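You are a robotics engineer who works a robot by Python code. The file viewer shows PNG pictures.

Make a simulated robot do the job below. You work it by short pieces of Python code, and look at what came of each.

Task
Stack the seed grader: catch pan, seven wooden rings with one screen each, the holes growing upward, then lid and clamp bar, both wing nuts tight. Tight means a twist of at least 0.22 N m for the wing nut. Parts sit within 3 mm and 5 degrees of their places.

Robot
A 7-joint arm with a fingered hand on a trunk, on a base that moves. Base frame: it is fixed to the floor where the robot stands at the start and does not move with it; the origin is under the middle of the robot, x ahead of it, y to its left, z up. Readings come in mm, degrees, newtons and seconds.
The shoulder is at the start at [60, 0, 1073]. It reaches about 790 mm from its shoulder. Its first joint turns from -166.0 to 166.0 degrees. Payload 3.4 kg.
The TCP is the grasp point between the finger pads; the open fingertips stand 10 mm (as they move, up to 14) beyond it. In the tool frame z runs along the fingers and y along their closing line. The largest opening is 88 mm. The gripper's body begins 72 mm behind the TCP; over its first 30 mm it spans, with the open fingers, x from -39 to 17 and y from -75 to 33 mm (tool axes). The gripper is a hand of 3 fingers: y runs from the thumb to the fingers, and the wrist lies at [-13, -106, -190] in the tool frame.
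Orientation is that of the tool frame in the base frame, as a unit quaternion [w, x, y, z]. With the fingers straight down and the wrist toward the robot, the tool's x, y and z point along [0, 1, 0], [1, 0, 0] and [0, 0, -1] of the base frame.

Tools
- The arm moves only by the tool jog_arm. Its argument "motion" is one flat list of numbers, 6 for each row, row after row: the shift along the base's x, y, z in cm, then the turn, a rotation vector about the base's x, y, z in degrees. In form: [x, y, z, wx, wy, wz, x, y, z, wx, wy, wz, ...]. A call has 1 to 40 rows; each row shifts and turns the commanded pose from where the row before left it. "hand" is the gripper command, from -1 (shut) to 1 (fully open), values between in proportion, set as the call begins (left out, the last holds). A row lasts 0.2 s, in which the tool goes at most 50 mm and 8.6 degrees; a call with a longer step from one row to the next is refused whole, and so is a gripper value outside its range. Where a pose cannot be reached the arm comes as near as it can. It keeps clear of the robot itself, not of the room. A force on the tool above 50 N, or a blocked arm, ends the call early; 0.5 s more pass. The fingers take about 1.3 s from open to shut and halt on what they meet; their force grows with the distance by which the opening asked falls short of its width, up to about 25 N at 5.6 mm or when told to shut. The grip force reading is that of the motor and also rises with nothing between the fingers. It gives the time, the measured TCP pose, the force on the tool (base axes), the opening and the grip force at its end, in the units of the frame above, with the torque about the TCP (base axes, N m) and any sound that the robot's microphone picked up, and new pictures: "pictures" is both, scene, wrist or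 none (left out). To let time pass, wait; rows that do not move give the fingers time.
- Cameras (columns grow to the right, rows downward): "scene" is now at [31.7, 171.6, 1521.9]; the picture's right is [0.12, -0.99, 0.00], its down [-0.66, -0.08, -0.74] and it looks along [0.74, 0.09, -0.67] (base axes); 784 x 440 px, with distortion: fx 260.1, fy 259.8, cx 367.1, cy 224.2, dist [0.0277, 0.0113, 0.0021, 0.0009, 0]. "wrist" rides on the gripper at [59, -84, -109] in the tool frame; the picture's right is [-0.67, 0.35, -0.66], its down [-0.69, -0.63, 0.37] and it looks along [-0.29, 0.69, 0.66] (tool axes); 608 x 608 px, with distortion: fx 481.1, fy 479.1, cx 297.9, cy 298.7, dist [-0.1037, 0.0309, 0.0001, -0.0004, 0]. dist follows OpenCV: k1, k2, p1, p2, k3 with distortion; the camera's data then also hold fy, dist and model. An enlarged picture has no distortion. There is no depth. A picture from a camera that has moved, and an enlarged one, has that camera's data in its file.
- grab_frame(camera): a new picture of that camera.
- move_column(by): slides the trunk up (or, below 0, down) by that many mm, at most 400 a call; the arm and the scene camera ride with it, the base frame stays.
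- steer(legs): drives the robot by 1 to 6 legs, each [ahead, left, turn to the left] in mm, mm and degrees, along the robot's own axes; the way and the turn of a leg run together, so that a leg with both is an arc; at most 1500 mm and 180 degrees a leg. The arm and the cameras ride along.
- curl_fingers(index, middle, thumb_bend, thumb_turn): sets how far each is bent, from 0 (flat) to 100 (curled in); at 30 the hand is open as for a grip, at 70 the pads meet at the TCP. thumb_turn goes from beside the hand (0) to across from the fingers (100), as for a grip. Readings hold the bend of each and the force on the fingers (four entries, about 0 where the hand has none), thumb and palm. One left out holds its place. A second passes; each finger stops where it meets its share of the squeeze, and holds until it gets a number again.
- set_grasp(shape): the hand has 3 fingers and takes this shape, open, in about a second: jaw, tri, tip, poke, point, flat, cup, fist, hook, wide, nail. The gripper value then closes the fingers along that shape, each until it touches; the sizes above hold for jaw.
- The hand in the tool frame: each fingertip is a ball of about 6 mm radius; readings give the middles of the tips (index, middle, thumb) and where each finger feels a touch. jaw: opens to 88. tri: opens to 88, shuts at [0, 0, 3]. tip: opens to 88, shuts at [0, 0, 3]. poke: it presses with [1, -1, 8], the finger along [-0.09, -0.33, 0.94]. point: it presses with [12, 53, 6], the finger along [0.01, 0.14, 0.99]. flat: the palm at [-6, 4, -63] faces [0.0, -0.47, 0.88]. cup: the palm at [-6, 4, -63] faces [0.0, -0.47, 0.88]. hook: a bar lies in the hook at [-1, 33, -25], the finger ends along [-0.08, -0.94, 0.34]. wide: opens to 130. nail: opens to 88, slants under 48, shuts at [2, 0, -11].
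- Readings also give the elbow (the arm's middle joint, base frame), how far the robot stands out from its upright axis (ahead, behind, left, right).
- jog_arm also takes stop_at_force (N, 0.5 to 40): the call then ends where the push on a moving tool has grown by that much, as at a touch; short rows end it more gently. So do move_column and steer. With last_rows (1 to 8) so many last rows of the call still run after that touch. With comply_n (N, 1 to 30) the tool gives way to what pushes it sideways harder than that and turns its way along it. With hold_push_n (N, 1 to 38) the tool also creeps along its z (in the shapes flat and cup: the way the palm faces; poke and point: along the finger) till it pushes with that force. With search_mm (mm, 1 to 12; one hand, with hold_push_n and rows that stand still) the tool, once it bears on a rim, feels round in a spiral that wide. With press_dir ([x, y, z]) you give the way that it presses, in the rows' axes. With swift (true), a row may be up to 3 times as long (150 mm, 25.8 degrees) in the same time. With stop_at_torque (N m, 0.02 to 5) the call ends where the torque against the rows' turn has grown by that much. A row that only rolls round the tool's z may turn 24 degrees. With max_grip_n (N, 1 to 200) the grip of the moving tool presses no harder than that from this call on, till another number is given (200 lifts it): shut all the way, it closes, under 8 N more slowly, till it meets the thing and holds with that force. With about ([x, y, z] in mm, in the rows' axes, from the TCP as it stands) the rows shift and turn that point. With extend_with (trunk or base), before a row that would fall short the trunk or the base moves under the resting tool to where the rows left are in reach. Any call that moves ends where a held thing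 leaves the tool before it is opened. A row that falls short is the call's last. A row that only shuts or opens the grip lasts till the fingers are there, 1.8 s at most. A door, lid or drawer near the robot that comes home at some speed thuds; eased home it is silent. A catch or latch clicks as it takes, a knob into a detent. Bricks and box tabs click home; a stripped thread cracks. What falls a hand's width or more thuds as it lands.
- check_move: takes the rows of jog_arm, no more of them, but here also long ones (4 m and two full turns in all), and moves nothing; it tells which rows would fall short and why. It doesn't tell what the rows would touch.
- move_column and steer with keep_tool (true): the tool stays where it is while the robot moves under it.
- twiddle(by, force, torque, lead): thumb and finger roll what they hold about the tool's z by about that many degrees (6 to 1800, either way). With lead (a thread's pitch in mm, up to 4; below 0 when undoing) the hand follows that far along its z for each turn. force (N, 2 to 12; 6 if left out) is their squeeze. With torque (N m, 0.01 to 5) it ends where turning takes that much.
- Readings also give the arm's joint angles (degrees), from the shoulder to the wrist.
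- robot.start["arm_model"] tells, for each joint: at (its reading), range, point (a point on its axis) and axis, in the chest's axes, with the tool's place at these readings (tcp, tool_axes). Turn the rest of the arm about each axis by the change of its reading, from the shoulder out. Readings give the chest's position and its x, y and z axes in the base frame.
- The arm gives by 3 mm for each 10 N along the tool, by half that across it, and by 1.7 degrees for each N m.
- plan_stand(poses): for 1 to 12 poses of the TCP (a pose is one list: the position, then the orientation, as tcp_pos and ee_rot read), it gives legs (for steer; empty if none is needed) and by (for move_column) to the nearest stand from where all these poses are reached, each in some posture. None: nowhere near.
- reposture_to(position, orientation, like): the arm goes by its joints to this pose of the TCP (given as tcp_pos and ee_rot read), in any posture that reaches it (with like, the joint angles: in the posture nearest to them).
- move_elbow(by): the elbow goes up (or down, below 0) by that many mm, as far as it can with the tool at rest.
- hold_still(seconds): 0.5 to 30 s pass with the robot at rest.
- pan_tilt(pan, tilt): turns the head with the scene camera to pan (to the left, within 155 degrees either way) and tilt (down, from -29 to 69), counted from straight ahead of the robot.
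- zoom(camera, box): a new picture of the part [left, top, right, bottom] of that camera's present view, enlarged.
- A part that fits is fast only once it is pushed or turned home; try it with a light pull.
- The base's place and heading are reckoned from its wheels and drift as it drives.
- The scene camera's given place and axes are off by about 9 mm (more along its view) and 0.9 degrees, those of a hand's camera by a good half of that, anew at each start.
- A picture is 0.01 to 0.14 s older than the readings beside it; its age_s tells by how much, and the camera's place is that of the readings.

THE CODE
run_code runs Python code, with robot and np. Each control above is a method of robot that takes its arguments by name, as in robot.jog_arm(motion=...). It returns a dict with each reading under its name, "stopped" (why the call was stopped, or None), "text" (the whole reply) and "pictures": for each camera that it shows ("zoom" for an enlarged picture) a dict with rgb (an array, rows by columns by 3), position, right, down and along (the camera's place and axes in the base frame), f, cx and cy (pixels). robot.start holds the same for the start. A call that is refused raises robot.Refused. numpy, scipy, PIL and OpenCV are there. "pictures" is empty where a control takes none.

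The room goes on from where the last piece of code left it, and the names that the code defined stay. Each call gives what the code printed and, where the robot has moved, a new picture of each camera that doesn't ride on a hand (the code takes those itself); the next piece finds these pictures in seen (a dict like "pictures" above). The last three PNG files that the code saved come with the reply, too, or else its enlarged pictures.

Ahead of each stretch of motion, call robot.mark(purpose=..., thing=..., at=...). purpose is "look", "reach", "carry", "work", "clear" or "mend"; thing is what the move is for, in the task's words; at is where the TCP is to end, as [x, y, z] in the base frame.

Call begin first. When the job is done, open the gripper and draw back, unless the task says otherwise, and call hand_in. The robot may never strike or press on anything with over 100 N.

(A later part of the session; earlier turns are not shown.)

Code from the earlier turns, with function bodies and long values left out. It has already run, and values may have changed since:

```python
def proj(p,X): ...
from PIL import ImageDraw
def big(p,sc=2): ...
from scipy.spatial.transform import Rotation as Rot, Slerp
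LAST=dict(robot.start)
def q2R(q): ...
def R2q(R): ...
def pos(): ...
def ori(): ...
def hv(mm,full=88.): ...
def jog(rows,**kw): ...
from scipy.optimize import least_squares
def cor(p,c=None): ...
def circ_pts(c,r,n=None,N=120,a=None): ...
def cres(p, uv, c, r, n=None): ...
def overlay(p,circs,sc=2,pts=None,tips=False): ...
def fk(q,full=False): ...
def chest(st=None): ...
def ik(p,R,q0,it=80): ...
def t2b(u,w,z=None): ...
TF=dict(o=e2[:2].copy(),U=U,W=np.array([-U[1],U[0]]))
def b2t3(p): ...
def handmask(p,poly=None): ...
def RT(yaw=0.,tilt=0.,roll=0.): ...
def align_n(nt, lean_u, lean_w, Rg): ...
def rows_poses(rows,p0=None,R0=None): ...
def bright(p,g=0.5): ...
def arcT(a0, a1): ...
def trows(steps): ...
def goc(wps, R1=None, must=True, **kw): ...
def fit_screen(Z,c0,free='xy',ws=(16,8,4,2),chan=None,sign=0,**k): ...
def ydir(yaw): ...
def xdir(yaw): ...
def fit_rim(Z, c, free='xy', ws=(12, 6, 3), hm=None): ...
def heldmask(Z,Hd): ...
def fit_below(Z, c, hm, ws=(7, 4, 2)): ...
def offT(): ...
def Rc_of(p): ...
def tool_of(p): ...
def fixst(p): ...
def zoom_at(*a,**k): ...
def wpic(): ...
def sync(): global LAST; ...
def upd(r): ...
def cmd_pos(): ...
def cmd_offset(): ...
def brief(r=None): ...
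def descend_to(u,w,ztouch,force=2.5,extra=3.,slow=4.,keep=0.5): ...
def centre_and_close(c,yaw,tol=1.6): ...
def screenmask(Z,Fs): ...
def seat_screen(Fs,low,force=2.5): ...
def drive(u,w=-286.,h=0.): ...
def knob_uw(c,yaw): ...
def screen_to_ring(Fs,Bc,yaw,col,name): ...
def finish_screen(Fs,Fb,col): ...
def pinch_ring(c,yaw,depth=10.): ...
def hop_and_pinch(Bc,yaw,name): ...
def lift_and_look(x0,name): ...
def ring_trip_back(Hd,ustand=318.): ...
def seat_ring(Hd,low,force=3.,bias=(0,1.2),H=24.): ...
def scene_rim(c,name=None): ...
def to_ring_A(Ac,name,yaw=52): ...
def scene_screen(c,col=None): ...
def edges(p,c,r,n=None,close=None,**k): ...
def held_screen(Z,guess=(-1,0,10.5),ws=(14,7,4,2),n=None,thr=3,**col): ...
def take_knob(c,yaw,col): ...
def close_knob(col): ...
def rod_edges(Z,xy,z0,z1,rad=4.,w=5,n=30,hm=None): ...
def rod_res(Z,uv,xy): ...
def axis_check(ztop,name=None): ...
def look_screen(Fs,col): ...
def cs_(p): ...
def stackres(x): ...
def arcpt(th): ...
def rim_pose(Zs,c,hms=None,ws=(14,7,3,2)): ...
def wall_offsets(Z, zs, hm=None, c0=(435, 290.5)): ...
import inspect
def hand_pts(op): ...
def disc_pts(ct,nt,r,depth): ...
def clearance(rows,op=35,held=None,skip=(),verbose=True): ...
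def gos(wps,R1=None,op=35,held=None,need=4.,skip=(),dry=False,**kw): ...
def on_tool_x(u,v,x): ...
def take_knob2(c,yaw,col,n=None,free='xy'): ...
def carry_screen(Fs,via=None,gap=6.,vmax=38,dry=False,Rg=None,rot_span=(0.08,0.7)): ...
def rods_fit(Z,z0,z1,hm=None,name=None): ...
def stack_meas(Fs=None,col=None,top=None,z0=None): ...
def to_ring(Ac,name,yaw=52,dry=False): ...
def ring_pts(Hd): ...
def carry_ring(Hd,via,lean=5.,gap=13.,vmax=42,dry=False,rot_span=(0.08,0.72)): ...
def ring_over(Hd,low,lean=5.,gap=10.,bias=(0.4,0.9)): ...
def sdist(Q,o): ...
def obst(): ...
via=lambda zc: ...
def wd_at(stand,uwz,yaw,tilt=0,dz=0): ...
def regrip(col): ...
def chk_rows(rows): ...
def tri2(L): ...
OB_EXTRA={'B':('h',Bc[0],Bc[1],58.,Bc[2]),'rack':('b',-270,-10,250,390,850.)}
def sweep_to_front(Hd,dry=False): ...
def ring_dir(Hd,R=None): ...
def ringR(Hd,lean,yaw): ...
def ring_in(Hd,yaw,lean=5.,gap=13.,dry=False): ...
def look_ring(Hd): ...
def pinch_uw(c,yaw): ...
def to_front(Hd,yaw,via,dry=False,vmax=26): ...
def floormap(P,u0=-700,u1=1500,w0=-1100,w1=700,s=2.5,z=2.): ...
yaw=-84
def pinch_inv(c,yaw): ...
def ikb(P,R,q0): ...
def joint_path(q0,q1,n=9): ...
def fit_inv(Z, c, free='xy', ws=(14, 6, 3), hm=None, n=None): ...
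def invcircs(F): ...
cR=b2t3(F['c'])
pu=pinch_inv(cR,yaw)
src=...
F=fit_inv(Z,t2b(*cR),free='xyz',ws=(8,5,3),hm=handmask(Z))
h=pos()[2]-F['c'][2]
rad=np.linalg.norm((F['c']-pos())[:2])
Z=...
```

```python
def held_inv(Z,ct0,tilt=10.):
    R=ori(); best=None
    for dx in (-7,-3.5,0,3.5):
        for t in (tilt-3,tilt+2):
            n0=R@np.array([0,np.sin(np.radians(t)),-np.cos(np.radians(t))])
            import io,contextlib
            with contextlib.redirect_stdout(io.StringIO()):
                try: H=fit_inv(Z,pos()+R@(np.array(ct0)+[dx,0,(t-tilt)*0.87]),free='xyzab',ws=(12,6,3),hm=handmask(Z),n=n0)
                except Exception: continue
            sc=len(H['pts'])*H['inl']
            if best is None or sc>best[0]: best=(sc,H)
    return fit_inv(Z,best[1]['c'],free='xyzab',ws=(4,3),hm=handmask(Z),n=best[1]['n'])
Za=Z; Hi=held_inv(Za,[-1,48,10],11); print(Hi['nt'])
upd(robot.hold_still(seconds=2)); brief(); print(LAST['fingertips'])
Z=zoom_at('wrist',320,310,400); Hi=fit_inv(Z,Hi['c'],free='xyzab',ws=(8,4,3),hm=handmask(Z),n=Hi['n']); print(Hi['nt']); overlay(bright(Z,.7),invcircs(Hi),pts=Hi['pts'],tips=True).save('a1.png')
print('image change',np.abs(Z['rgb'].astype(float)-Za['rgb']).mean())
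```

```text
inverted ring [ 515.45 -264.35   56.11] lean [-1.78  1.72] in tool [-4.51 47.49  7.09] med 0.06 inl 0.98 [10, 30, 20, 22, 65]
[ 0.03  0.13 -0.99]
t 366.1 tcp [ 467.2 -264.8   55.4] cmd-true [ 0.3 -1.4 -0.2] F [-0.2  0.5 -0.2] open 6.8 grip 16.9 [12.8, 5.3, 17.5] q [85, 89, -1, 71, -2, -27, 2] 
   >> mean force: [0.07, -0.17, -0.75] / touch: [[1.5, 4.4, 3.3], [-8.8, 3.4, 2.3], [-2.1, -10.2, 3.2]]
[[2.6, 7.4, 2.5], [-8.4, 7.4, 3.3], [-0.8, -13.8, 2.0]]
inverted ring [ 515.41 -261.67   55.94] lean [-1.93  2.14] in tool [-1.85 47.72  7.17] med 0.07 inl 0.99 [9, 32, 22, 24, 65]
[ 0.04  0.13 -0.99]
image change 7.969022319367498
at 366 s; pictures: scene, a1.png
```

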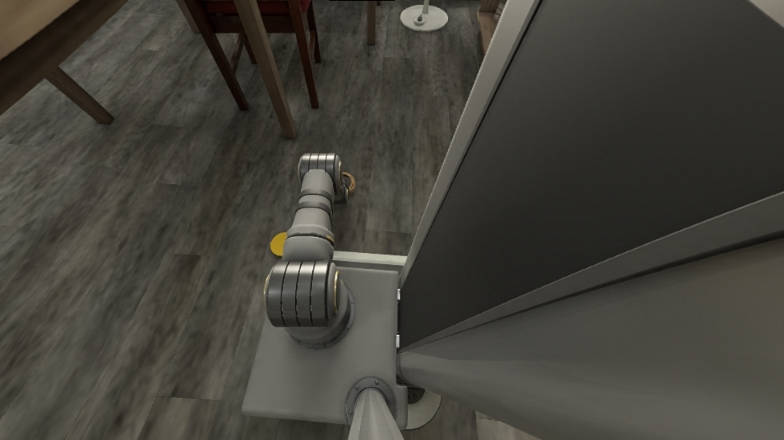

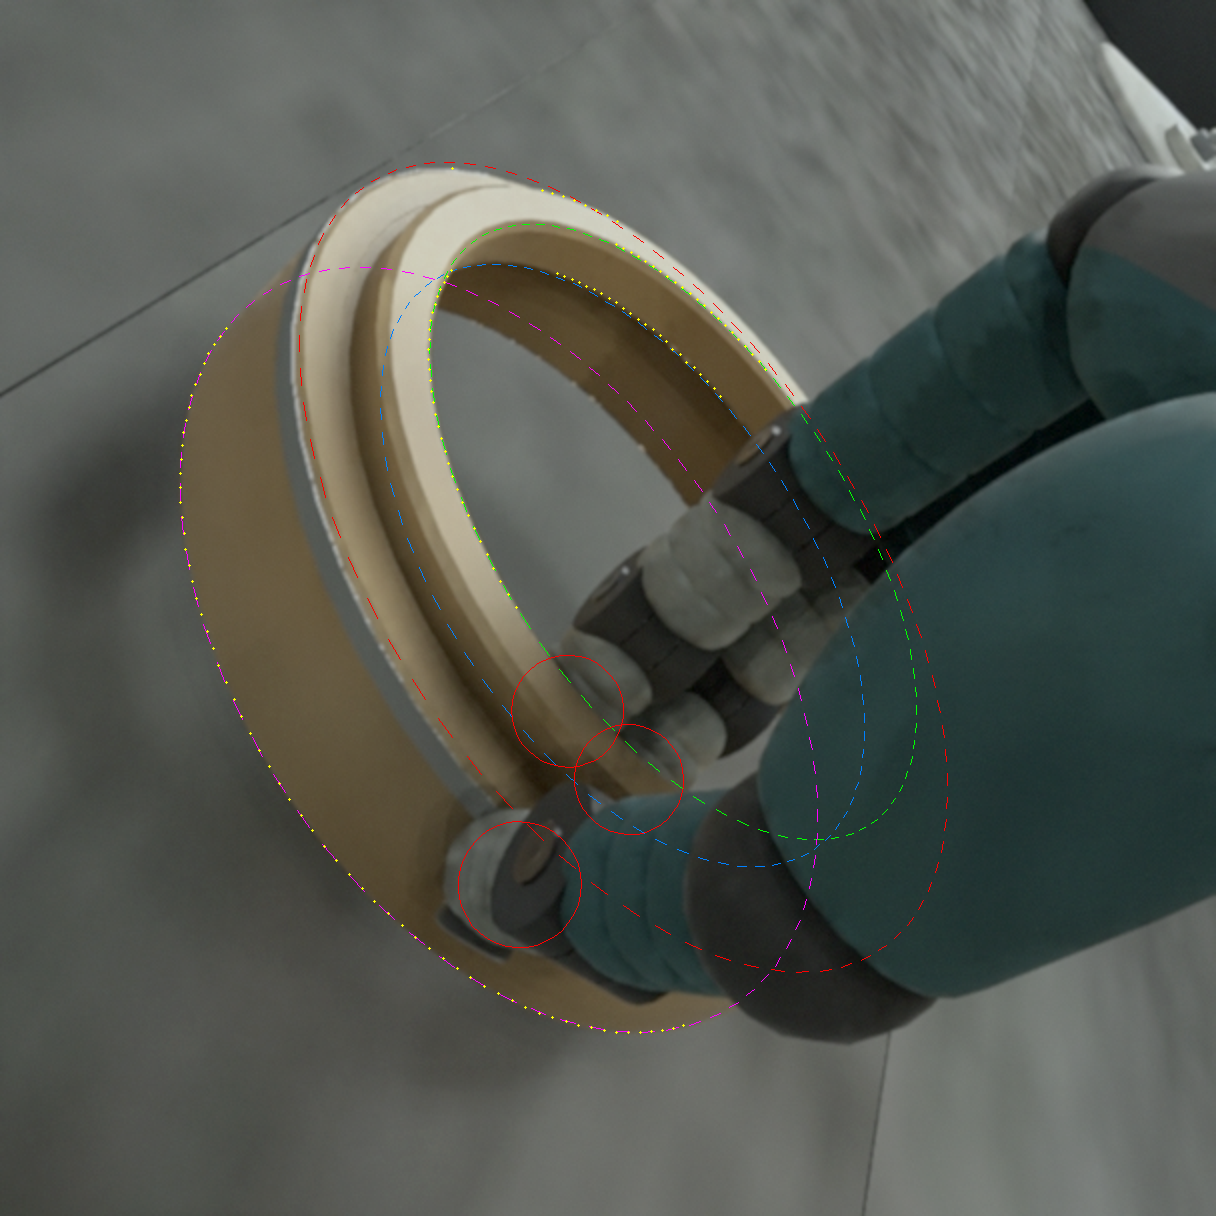

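```python
def Rside(psi,roll=0.,pitch=0.): return RT(psi,-90+pitch)@Rot.from_euler('z',roll,degrees=True).as_matrix()
def ikb(P,R,q0,dz=0.,dxy=(0,0)):
    c,Rc=chest(); c=c+np.r_[dxy[0]*TF['U']+dxy[1]*TF['W'],dz]; return ik(Rc.T@(P-c),Rc.T@R,q0)
print(Rside(0)[:,2]@np.r_[TF['W'],0],Rside(0)[2,1])
for dz in (540,380):
  for psi in (0,-20):
    for sg in (1,-1):
        q=np.array([60,50,0,100,0,0,0.]); out=[]
        q,e,m=ikb(t2b(286,2,826),RT(-45,-9),q,dz)
        for rl in np.arange(0,181,30):
            q,e,m=ikb(t2b(310,10,880),Rside(psi,sg*rl),q,dz); out.append('%d:%.0f/%.0f'%(rl,e,m))
            if rl in (0,180): out.append(str(q.round().astype(int).tolist()))
        print(dz,psi,sg,' '.join(out))
```

```text
1.0 1.0
540 0 1 0:0/21 [97, 97, 36, 70, -98, -94, 18] 30:0/25 60:0/33 90:0/32 120:0/26 150:0/29 180:0/39 [121, 72, 63, 108, -16, 18, 105]
540 0 -1 0:0/21 [97, 97, 36, 70, -98, -94, 18] 30:0/16 60:0/14 90:0/19 120:0/31 150:0/48 180:0/29 [71, 44, 2, 108, -94, -47, -143]
540 -20 1 0:0/23 [100, 95, 36, 87, -85, -92, -7] 30:0/22 60:0/26 90:0/27 120:0/21 150:0/20 180:0/26 [118, 66, 60, 121, 13, -10, 93]
540 -20 -1 0:0/23 [100, 95, 36, 87, -85, -92, -7] 30:0/27 60:0/30 90:0/38 120:0/48 150:0/37 180:0/26 [36, 42, -27, 121, -55, -51, -146]
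380 0 1 0:0/39 [114, 79, 55, 97, -100, -76, 20] 30:0/36 60:0/23 90:0/16 120:0/17 150:0/25 180:0/36 [128, 47, 76, 109, 5, 31, 107]
380 0 -1 0:0/39 [114, 79, 55, 97, -100, -76, 20] 30:0/28 60:0/23 90:0/22 120:0/28 150:0/42 180:0/38 [69, 19, 1, 109, -112, -53, -113]
380 -20 1 0:0/34 [112, 70, 50, 112, -75, -81, -7] 30:0/25 60:0/17 90:0/11 120:0/11 150:0/17 180:0/25 [133, 68, 94, 122, 98, -30, 16]
380 -20 -1 0:0/34 [112, 70, 50, 112, -75, -81, -7] 30:0/35 60:0/35 90:0/38 120:0/43 150:0/35 180:0/25 [77, 10, 16, 122, -98, -30, -111]
at 366 s; pictures: none, as the robot has not moved
```

```python
robot.mark(purpose='mend',thing='wooden ring 5, to the table edge',at=[float(x) for x in t2b(290,-5,826)])
def chk_inv(Hi,name='a1.png'):
    Z=zoom_at('wrist',320,310,400); H=held_inv(Z,Hi['ct'],np.degrees(np.arcsin(Hi['nt'][1]))); overlay(bright(Z,.7),invcircs(H),pts=H['pts'],tips=True).save(name); print(H['nt'],LAST['fingertips']); return H
upd(robot.move_column(by=400)); brief(); print(LAST['fingertips'])
if not LAST['stopped'] and LAST['finger forces'][4]>8 and abs(LAST['fingertips'][2][0])<3.5:
    upd(robot.move_column(by=140)); brief()
Hi=chk_inv(Hi)
```

```text
t 371.8 tcp [ 467.  -266.   455.3] cmd-true [ 1.   1.  -0.2] F [ 0.1 -0.2 -0.3] open 6.3 grip 17.1 [12.8, 4.4, 17.1] q [85, 89, -1, 72, -2, -27, 2] 
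   >> touch: [[2.4, 3.7, 2.7], [-9.7, 4.1, 3.3], [-2.0, -9.8, 2.9]]
[[2.6, 7.4, 2.5], [-9.4, 6.4, 3.2], [-1.8, -13.1, 2.3]]
t 374.0 tcp [ 467.9 -264.5  597. ] cmd-true [ 0.1 -0.4 -1.8] F [ 0.3  1.1 -0.5] open 7.2 grip 17.3 [12.9, 3.9, 16.6] q [86, 89, 0, 71, -2, -27, 1] 
   >> touch: [[1.5, 4.2, 2.4], [-9.4, 2.8, 3.3], [-1.2, -9.3, 3.0]]
inverted ring [ 516.14 -260.81  597.04] lean [-1.07  0.71] in tool [-1.31 47.7   7.76] med 0.07 inl 0.98 [9, 32, 22, 25, 64]
[ 0.01  0.14 -0.99] [[2.6, 7.4, 2.5], [-9.4, 6.4, 3.2], [-0.8, -13.7, 2.1]]
at 374 s; pictures: scene, a1.png
```

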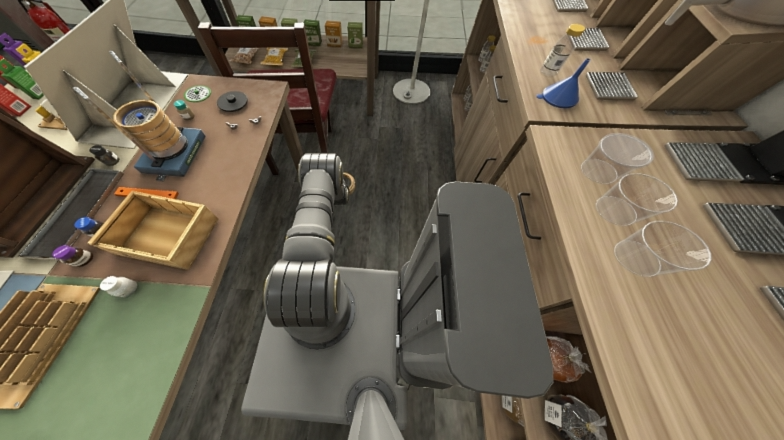

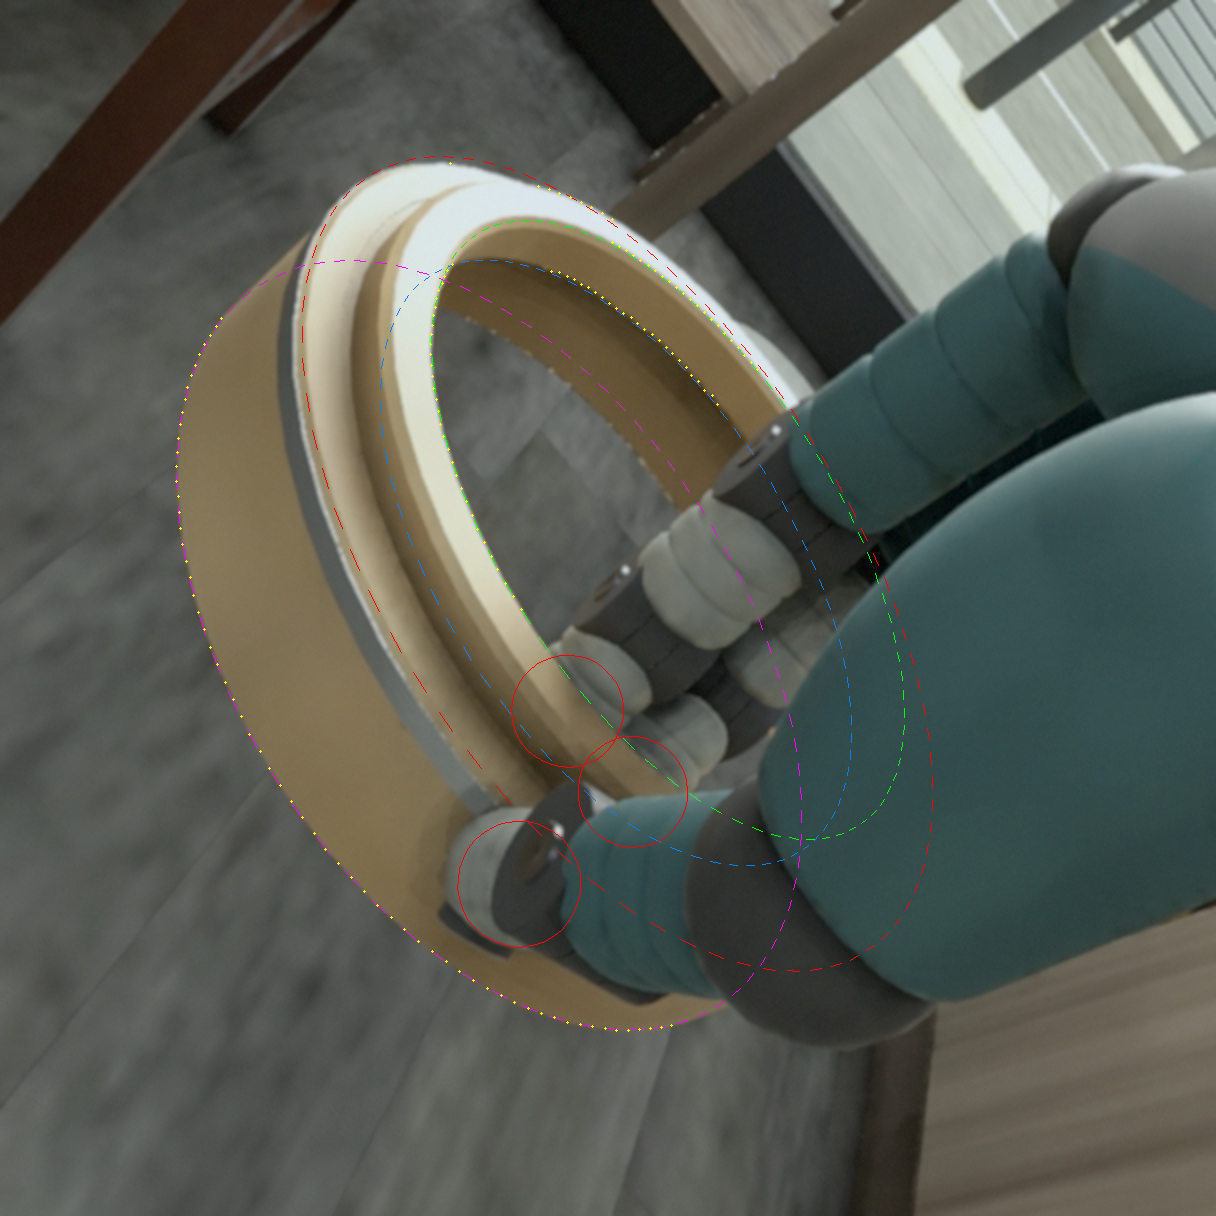

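```python
OB_EXTRA['table']=('b',-900,860,0.,900,800.5)
def inv_pts(H): return np.r_[circ_pts(H['ct'],58.2,H['nt'],N=36),circ_pts(H['ct']-24*H['nt'],58.2,H['nt'],N=36)]
R1=align_n(Hi['nt'],0,0,RT(-48,-8)); tgt=t2b(325,38,824.5+9)-R1@Hi['ct']; tp=b2t3(tgt)
gos([t2b(450,-225,800),t2b(400,-130,862),t2b(tp[0]+5,tp[1]-6,tp[2]+16),tgt],R1,op=10,held=inv_pts(Hi),need=6,vmax=26,acc=5,blend=[50,50,14],rot_span=(0.1,0.85)); brief()
Hi=chk_inv(Hi)
Wp=zoom_at('wrist',303,303,604); I=big(bright(Wp,.8),2); d=ImageDraw.Draw(I)
E=np.array([t2b(u,0.8,800.5) for u in np.arange(200,600,5)]); uv=(proj(cor(Wp),E)+.5)*2-.5
for a in uv: d.ellipse([a[0]-1.5,a[1]-1.5,a[0]+1.5,a[1]+1.5],fill=(255,0,0))
I.save('a2.png')
```

```text
clearance (25 rows): table 9.0 (row 24, pt 79)
t 379.6 tcp [286.1   5.7 832.7] cmd-true [2.2 1.3 1.7] F [-0.2  0.9  0.1] open 6.5 grip 19.9 [13.8, 5.9, 19.7] q [53, 36, 4, 118, 0, -19, -2] 
   >> touch: [[5.1, 4.5, 2.8], [-9.4, 3.1, 2.2], [1.0, -10.0, 3.0]]
inverted ring [323.75  36.2  833.07] lean [-0.33 -1.32] in tool [-2.84 47.95  6.31] med 0.07 inl 0.99 [8, 31, 21, 24, 65]
[-0.    0.12 -0.99] [[4.2, 8.1, 3.6], [-9.8, 6.9, 2.8], [1.2, -12.8, 2.0]]
at 380 s; pictures: scene, a1.png, a2.png
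```

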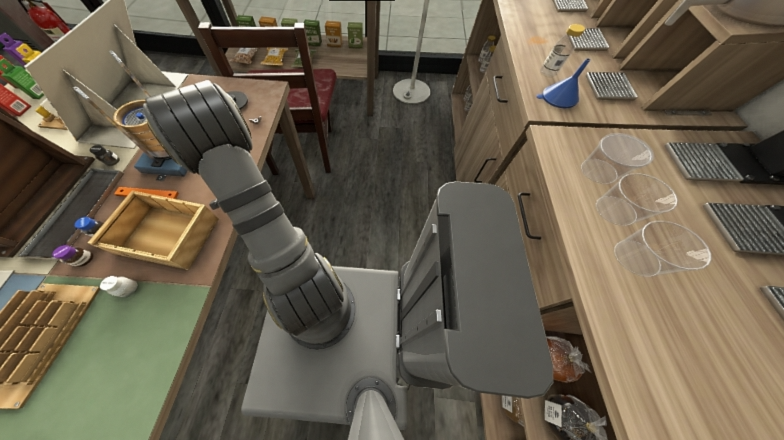

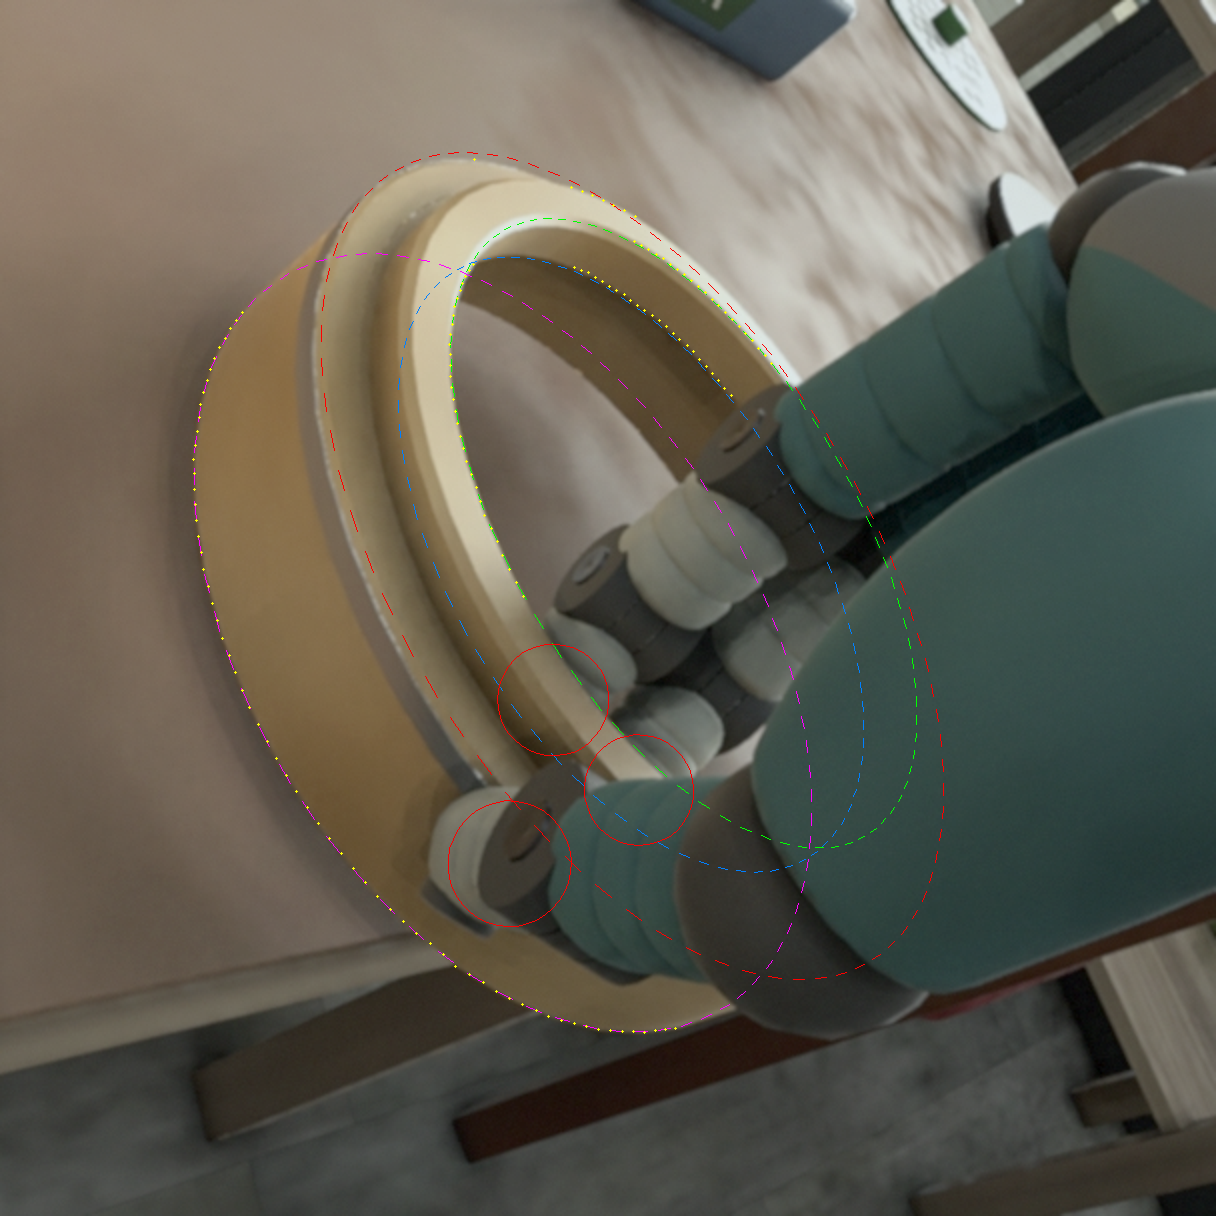

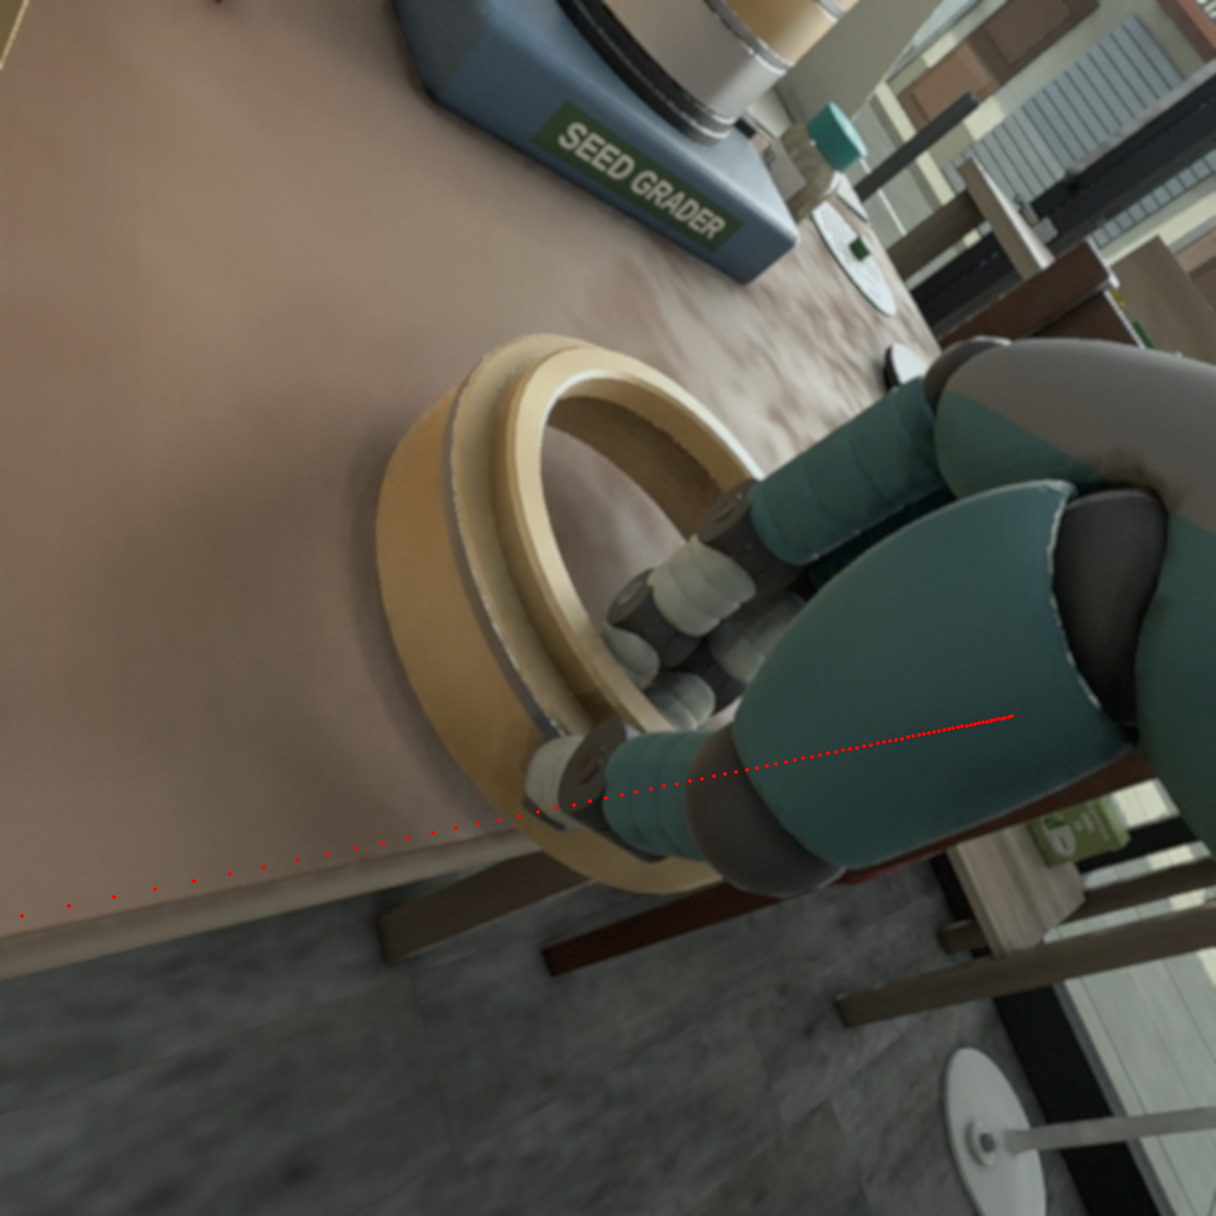

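```python
import inspect
from PIL import Image
a=robot.grab_frame(camera='wrist')['pictures']['wrist']; Image.fromarray(a['rgb']).save('w_now.png')
b=robot.grab_frame(camera='scene')['pictures']['scene']; Image.fromarray(b['rgb']).resize((1568,880),Image.LANCZOS).save('s_now.png')
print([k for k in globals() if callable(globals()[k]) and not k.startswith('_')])
```

```text
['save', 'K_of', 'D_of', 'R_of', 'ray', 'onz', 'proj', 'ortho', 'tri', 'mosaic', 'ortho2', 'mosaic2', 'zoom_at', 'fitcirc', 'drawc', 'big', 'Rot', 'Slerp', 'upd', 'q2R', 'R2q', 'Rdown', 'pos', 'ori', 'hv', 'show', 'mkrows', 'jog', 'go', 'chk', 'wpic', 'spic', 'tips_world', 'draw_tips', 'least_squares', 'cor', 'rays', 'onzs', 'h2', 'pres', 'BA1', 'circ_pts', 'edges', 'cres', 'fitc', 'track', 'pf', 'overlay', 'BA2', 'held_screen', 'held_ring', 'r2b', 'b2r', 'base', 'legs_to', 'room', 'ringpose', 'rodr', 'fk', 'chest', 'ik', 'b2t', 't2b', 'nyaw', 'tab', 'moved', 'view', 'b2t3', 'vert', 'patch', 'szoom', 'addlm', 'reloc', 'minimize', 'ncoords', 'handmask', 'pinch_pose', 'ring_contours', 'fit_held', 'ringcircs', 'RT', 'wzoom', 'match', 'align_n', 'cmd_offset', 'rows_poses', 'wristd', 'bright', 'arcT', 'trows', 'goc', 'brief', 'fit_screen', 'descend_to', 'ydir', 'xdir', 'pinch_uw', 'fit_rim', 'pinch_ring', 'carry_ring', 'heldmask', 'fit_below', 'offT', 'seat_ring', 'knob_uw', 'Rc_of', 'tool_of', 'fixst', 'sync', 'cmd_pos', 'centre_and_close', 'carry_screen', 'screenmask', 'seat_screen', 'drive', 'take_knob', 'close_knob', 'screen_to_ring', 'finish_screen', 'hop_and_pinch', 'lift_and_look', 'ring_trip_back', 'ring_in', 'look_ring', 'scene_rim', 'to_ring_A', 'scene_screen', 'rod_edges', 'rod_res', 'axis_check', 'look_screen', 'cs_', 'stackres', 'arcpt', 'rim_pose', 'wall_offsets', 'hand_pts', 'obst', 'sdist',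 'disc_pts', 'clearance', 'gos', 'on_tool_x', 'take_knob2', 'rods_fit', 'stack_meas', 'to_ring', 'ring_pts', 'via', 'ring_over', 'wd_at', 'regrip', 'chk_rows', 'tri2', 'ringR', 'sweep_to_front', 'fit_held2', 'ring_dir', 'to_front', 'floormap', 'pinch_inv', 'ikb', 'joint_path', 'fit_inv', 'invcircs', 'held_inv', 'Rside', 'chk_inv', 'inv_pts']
at 380 s; pictures: w_now.png, s_now.png
```

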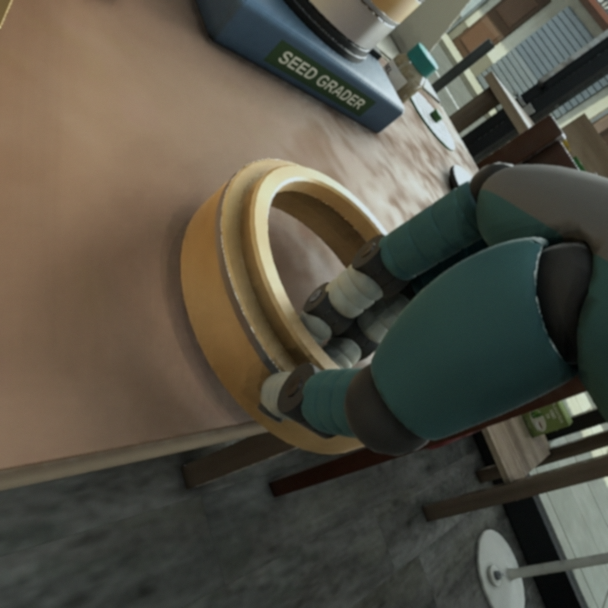

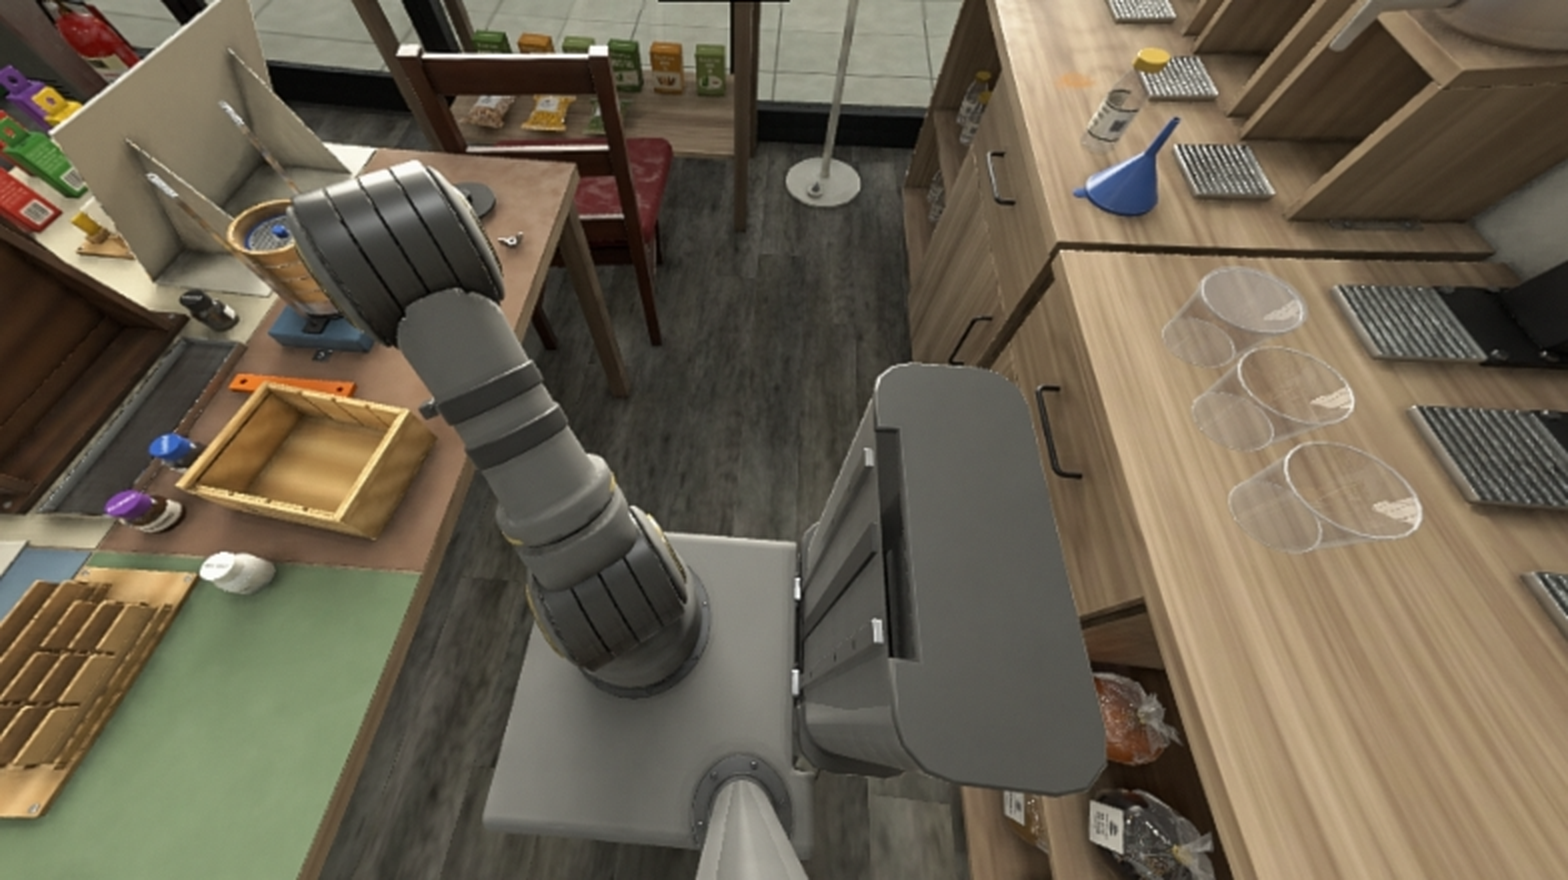

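```python
robot.mark(purpose='mend',thing='wooden ring 5, set down at the table edge to turn it over',at=[float(x) for x in pos()+[0,0,-9]])
r=jog(trows([(0,0,-3),(0,0,-3),(0,0,-2),(0,0,-1.5),(0,0,-1.5),(0,0,-1)]),stop_at_force=2.0); brief()
Hi2=chk_inv(Hi)
print(b2t3(Hi2['c']),Hi2['n'])
```

```text
t 381.6 tcp [289.2   4.9 825.3] cmd-true [-0.9  2.2 -1.1] F [-0.   0.6  1. ] open 6.5 grip 19.8 [13.2, 7.1, 19.5] q [53, 37, 4, 117, -1, -20, -2] | stopped
   >> touch: [[5.0, 3.9, 3.5], [-10.7, 5.0, 3.3], [-1.5, -10.1, 2.1]] / stopped in row 6
inverted ring [322.55  40.48 825.64] lean [-0.54 -1.01] in tool [ 3.81 48.18  6.53] med 0.07 inl 0.99 [7, 34, 27, 29, 61]
[ 0.    0.12 -0.99] [[4.7, 6.4, 3.5], [-9.6, 8.0, 2.2], [-0.8, -13.1, 1.6]]
[322.55  40.48 825.64] [ 0.01 -0.02  1.  ]
at 382 s; pictures: scene, a1.png
```

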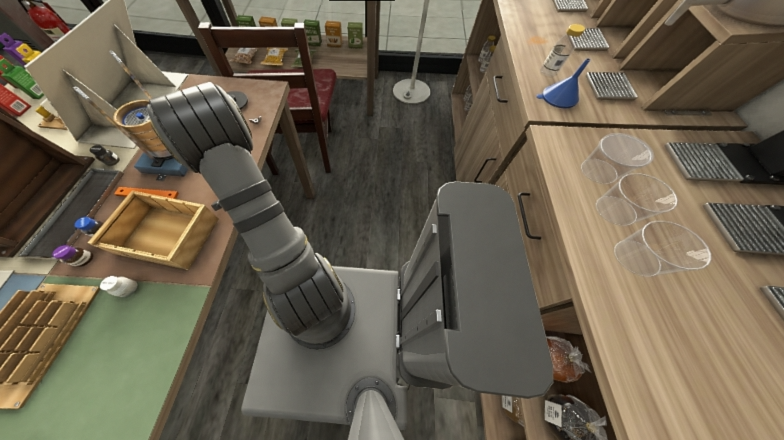

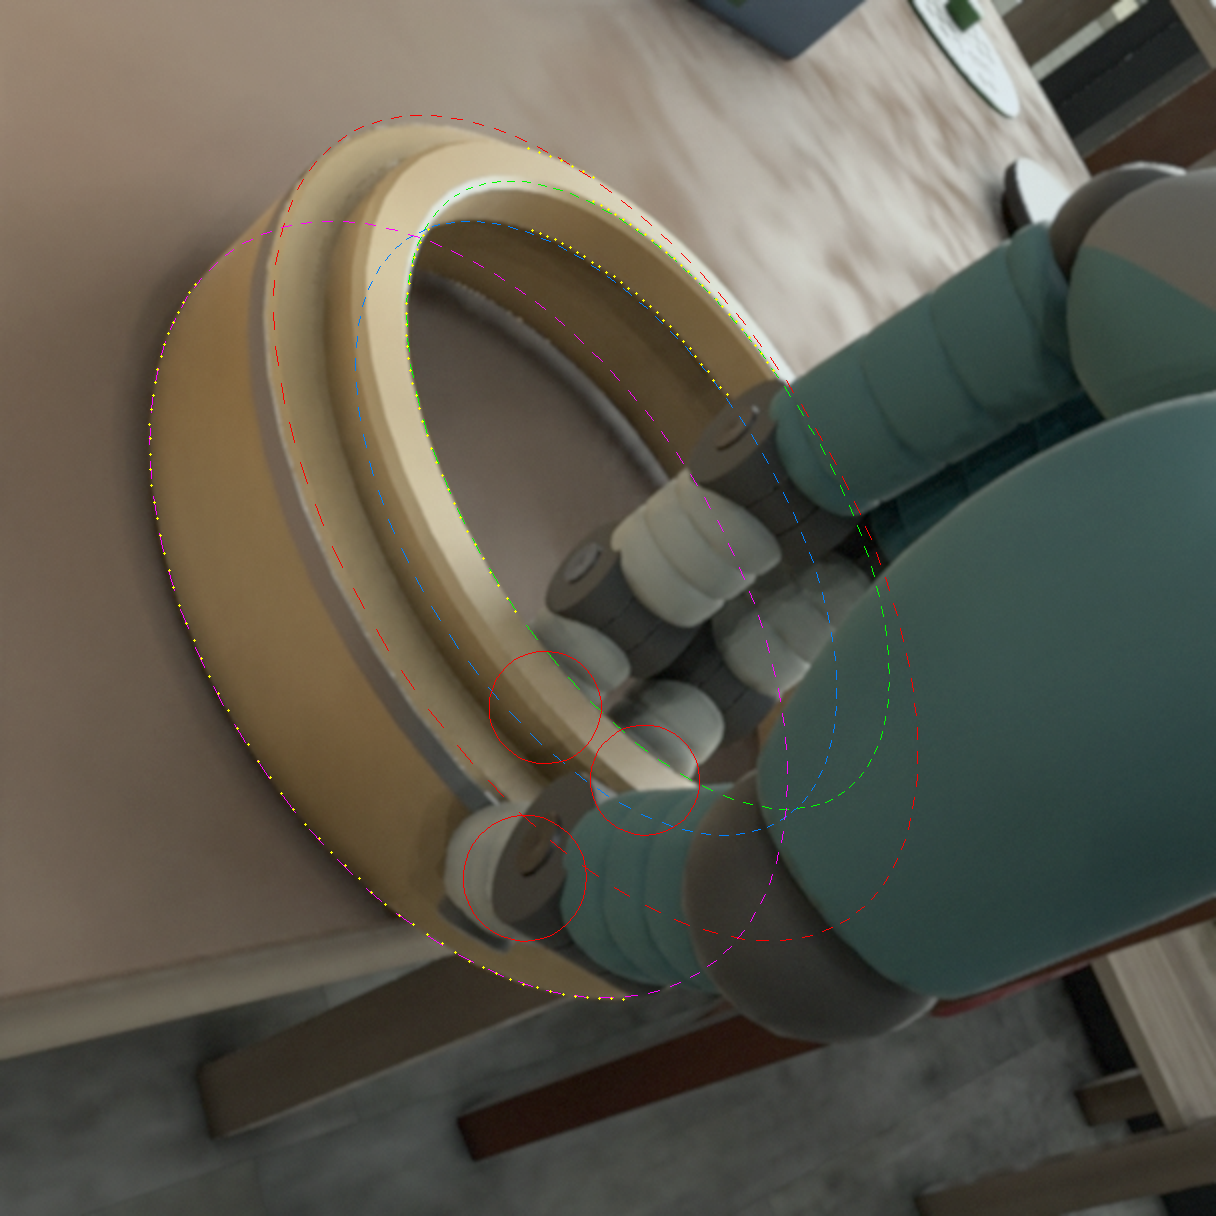

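```python
r=jog(trows([(0,-2.5,-0.2),(0,-2.5,-0.2),(0,0,0)])); brief()
robot.mark(purpose='clear',thing='wooden ring 5',at=[float(x) for x in pos()+[0,0,36]])
r=jog(np.r_[np.zeros((3,6)),trows([(0,0,8),(0,0,14),(0,0,14)])],hand=hv(34,130)); brief()
Z=zoom_at('wrist',300,330,420)
Fi=fit_inv(Z,np.r_[t2b(322.5,35.5),824.5],free='xy',ws=(12,6,3),hm=handmask(Z),n=np.array([0,0,1.]))
Fi2=fit_inv(Z,Fi['c'],free='xyzab',ws=(4,3),hm=handmask(Z),n=np.array([0,0,1.]))
overlay(bright(Z,.7),invcircs(Fi),pts=Fi['pts'],tips=True).save('a1.png')
```

```text
t 382.8 tcp [289.4   0.9 824.8] cmd-true [-1.3  1.1 -1.3] F [-0.4 -0.3  2. ] open 6.5 grip 19.4 [13.5, 6.1, 19.3] q [54, 37, 4, 118, -2, -20, -2] 
   >> touch: [[6.2, 4.2, 2.4], [-9.8, 4.2, 3.4], [-0.2, -9.8, 2.6]]
t 385.5 tcp [288.7   1.7 859. ] cmd-true [-0.4  0.2  0.6] F [ 1.1  0.2 -0.5] open 33.2 grip 0.1 [0.0, 0.0, 0.0] q [54, 31, 5, 120, -2, -15, -2] 
inverted ring [323.04  36.08 824.5 ] lean [0. 0.] in tool [ 1.82 43.16 41.02] med 0.13 inl 0.84 [16, 49, 26, 30, 65]
inverted ring [322.95  35.96 824.79] lean [-0.47 -0.08] in tool [ 1.79 43.06 40.71] med 0.07 inl 0.96 [9, 49, 27, 30, 65]
at 386 s; pictures: scene, a1.png
```

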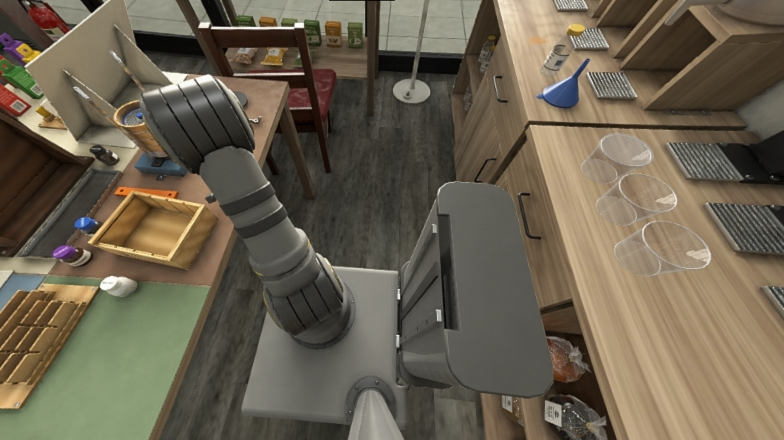

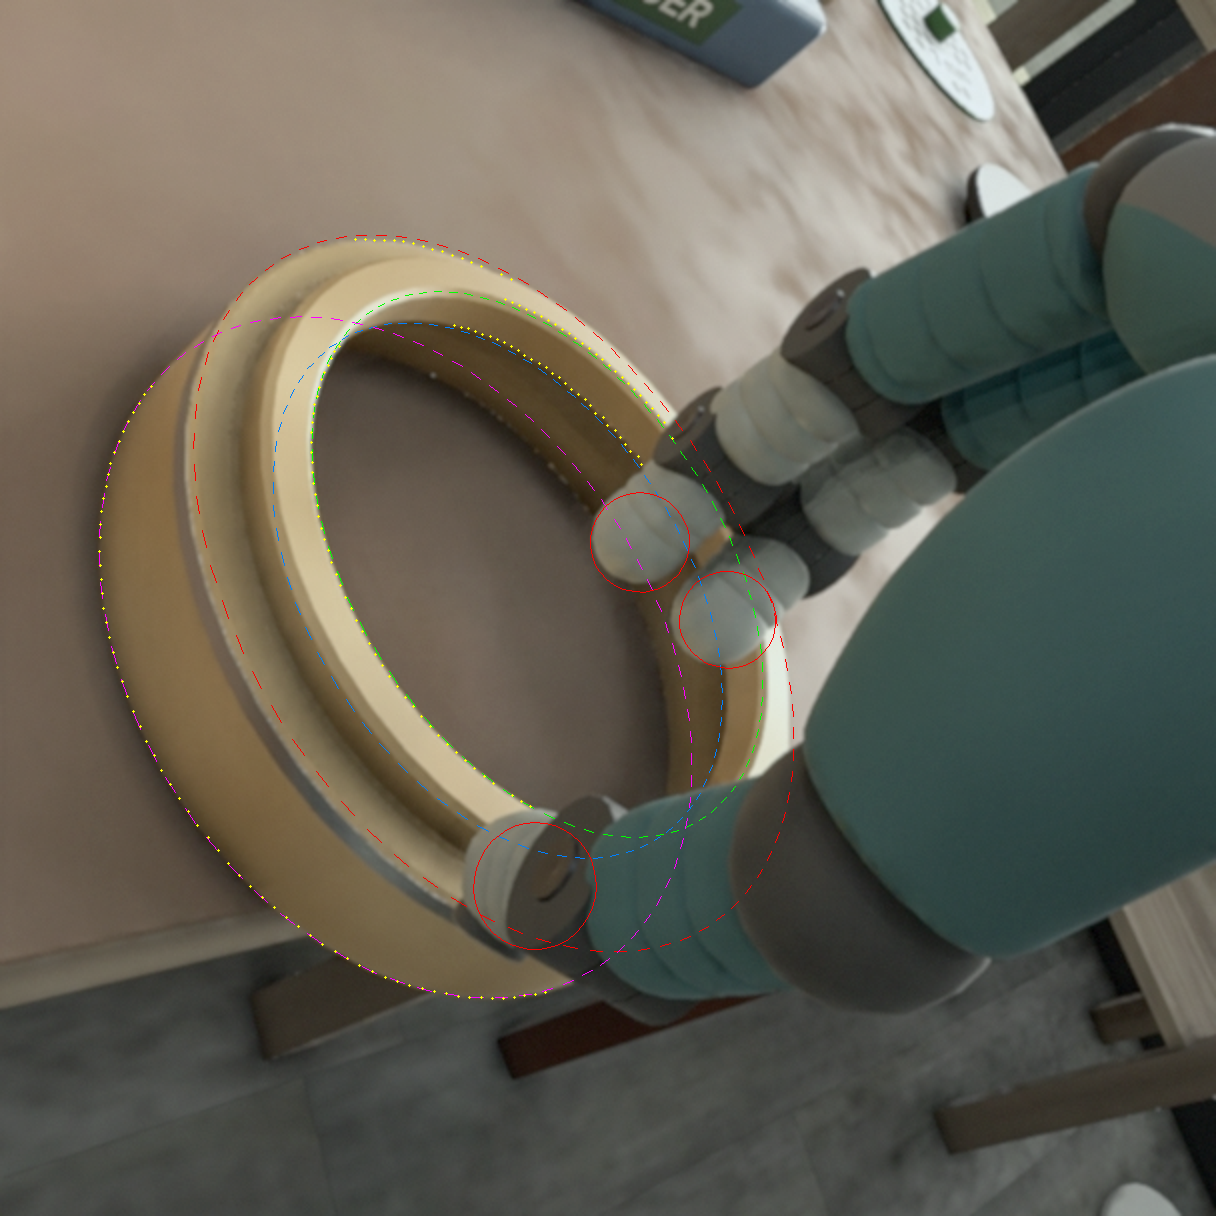

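```python
RC=np.array([323.0,36.0])
def side_pose(c,psi,r,z,back=0.,roll=180.,tipz=6.,xo=0.):
    R=Rside(psi,roll); zt=R[:,2]
    P=np.r_[t2b(*c),z]-zt*(r+tipz+back)+R[:,0]*xo
    return P,R
def ikpath(rows,q0=None,every=2):
    q=np.array(LAST['joint angles']) if q0 is None else np.array(q0); c,Rc=chest()
    for i,(p,R) in enumerate(rows_poses(rows,p0=pos()+cmd_offset())):
        o=ikb(p,R,q); q=np.array(o[0] if isinstance(o,tuple) else o)
        if i%every==0 or i==len(rows)-1:
            pp,RR,pts,axs=fk(q,True); print(i,b2t3(p).round(),q.round().astype(int).tolist(),'err %.1f'%np.linalg.norm(c+Rc@pp-p),'wrist',b2t3(c+Rc@pts[5]).round(),'elbow',b2t3(c+Rc@pts[3]).round())
OB_EXTRA['ring5']=('h',323.,36.,58.,829.5)
P,R=side_pose(RC,-5,56.3,812.3,back=32)
print(b2t3(P),Rot.from_matrix(R@ori().T).as_rotvec(degrees=True))
T3=lambda u,w,z: np.r_[t2b(u,w),z]
rows=gos([T3(296,-30,880),T3(312,-75,845),P],R,op=44,dry=True,rot_span=(0,0.9),wmax=8.)
ikpath(rows)
print(robot.start['arm_model'])
```

```text
[314.78 -57.94 812.3 ] [-35.4  112.96 -95.39]
clearance (24 rows): ring5 20.8 (row 0, pt 16)
every row is in reach
wrist distance 347.0 388.0
0 [289.   1. 860.] [55, 30, 6, 120, -2, -15, 0] err 0.1 wrist [ 203.  -99. 1034.] elbow [  69. -226. 1286.]
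2 [290.  -6. 865.] [65, 30, 13, 119, -3, -9, 8] err 0.1 wrist [ 217. -108. 1043.] elbow [  79. -246. 1287.]
4 [293. -16. 871.] [79, 31, 25, 118, -3, -2, 16] err 0.1 wrist [ 236. -123. 1051.] elbow [  94. -275. 1285.]
6 [295. -26. 874.] [91, 34, 34, 116, 1, 3, 20] err 0.1 wrist [ 254. -142. 1053.] elbow [ 109. -303. 1278.]
8 [299. -37. 872.] [99, 38, 39, 115, 9, 8, 22] err 0.1 wrist [ 271. -164. 1046.] elbow [ 121. -327. 1267.]
10 [302. -47. 867.] [104, 41, 40, 114, 20, 12, 21] err 0.1 wrist [ 284. -185. 1033.] elbow [ 132. -344. 1255.]
12 [305. -56. 860.] [106, 44, 38, 113, 33, 17, 19] err 0.1 wrist [ 293. -207. 1016.] elbow [ 139. -354. 1245.]
14 [308. -63. 852.] [104, 46, 32, 112, 49, 23, 16] err 0.1 wrist [ 298. -227.  995.] elbow [ 146. -353. 1237.]
16 [311. -68. 842.] [100, 48, 24, 111, 64, 30, 15] err 0.1 wrist [ 298. -243.  972.] elbow [ 153. -342. 1230.]
18 [313. -68. 831.] [95, 50, 17, 111, 76, 37, 19] err 0.1 wrist [ 292. -251.  947.] elbow [ 161. -329. 1219.]
20 [314. -62. 821.] [92, 53, 14, 111, 84, 41, 23] err 0.1 wrist [ 285. -250.  927.] elbow [ 168. -319. 1208.]
22 [315. -59. 813.] [89, 54, 11, 110, 87, 42, 22] err 0.1 wrist [ 286. -246.  919.] elbow [ 170. -309. 1203.]
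23 [315. -58. 812.] [88, 54, 11, 109, 87, 43, 22] err 0.1 wrist [ 286. -246.  918.] elbow [ 170. -306. 1202.]
{'at': [83.02, -51.91, 102.47, 74.14, 31.42, 57.8, 32.44], 'range': [[-164.0, 164.0], [-84.0, 118.0], [-147.0, 147.0], [2.0, 147.0], [-164.0, 164.0], [-115.0, 115.0], [-172.0, 172.0]], 'point': [[60.5, -1.3, -153.2], [60.6, -1.5, 0.3], [53.1, 59.5, 48.6], [68.4, 210.3, 155.4], [144.9, 278.9, 177.9], [333.0, 374.9, 179.0], [375.1, 375.1, 123.1]], 'axis': [[-0.0005, 0.0014, -1.0], [0.9926, 0.1214, -0.0004], [-0.0953, 0.7804, 0.618], [-0.2879, 0.5727, -0.7675], [0.8906, 0.4547, 0.0053], [-0.4292, 0.8443, -0.3209], [0.6019, 0.0024, -0.7986]], 'slides': [False, False, False, False, False, False, False], 'tcp': [438.9, 388.1, -10.7], 'tool_axes': [[-0.001, 1.0, 0.0023], [1.0, 0.001, 0.0001], [0.0, 0.0023, -1.0]]}
at 386 s; pictures: scene
```

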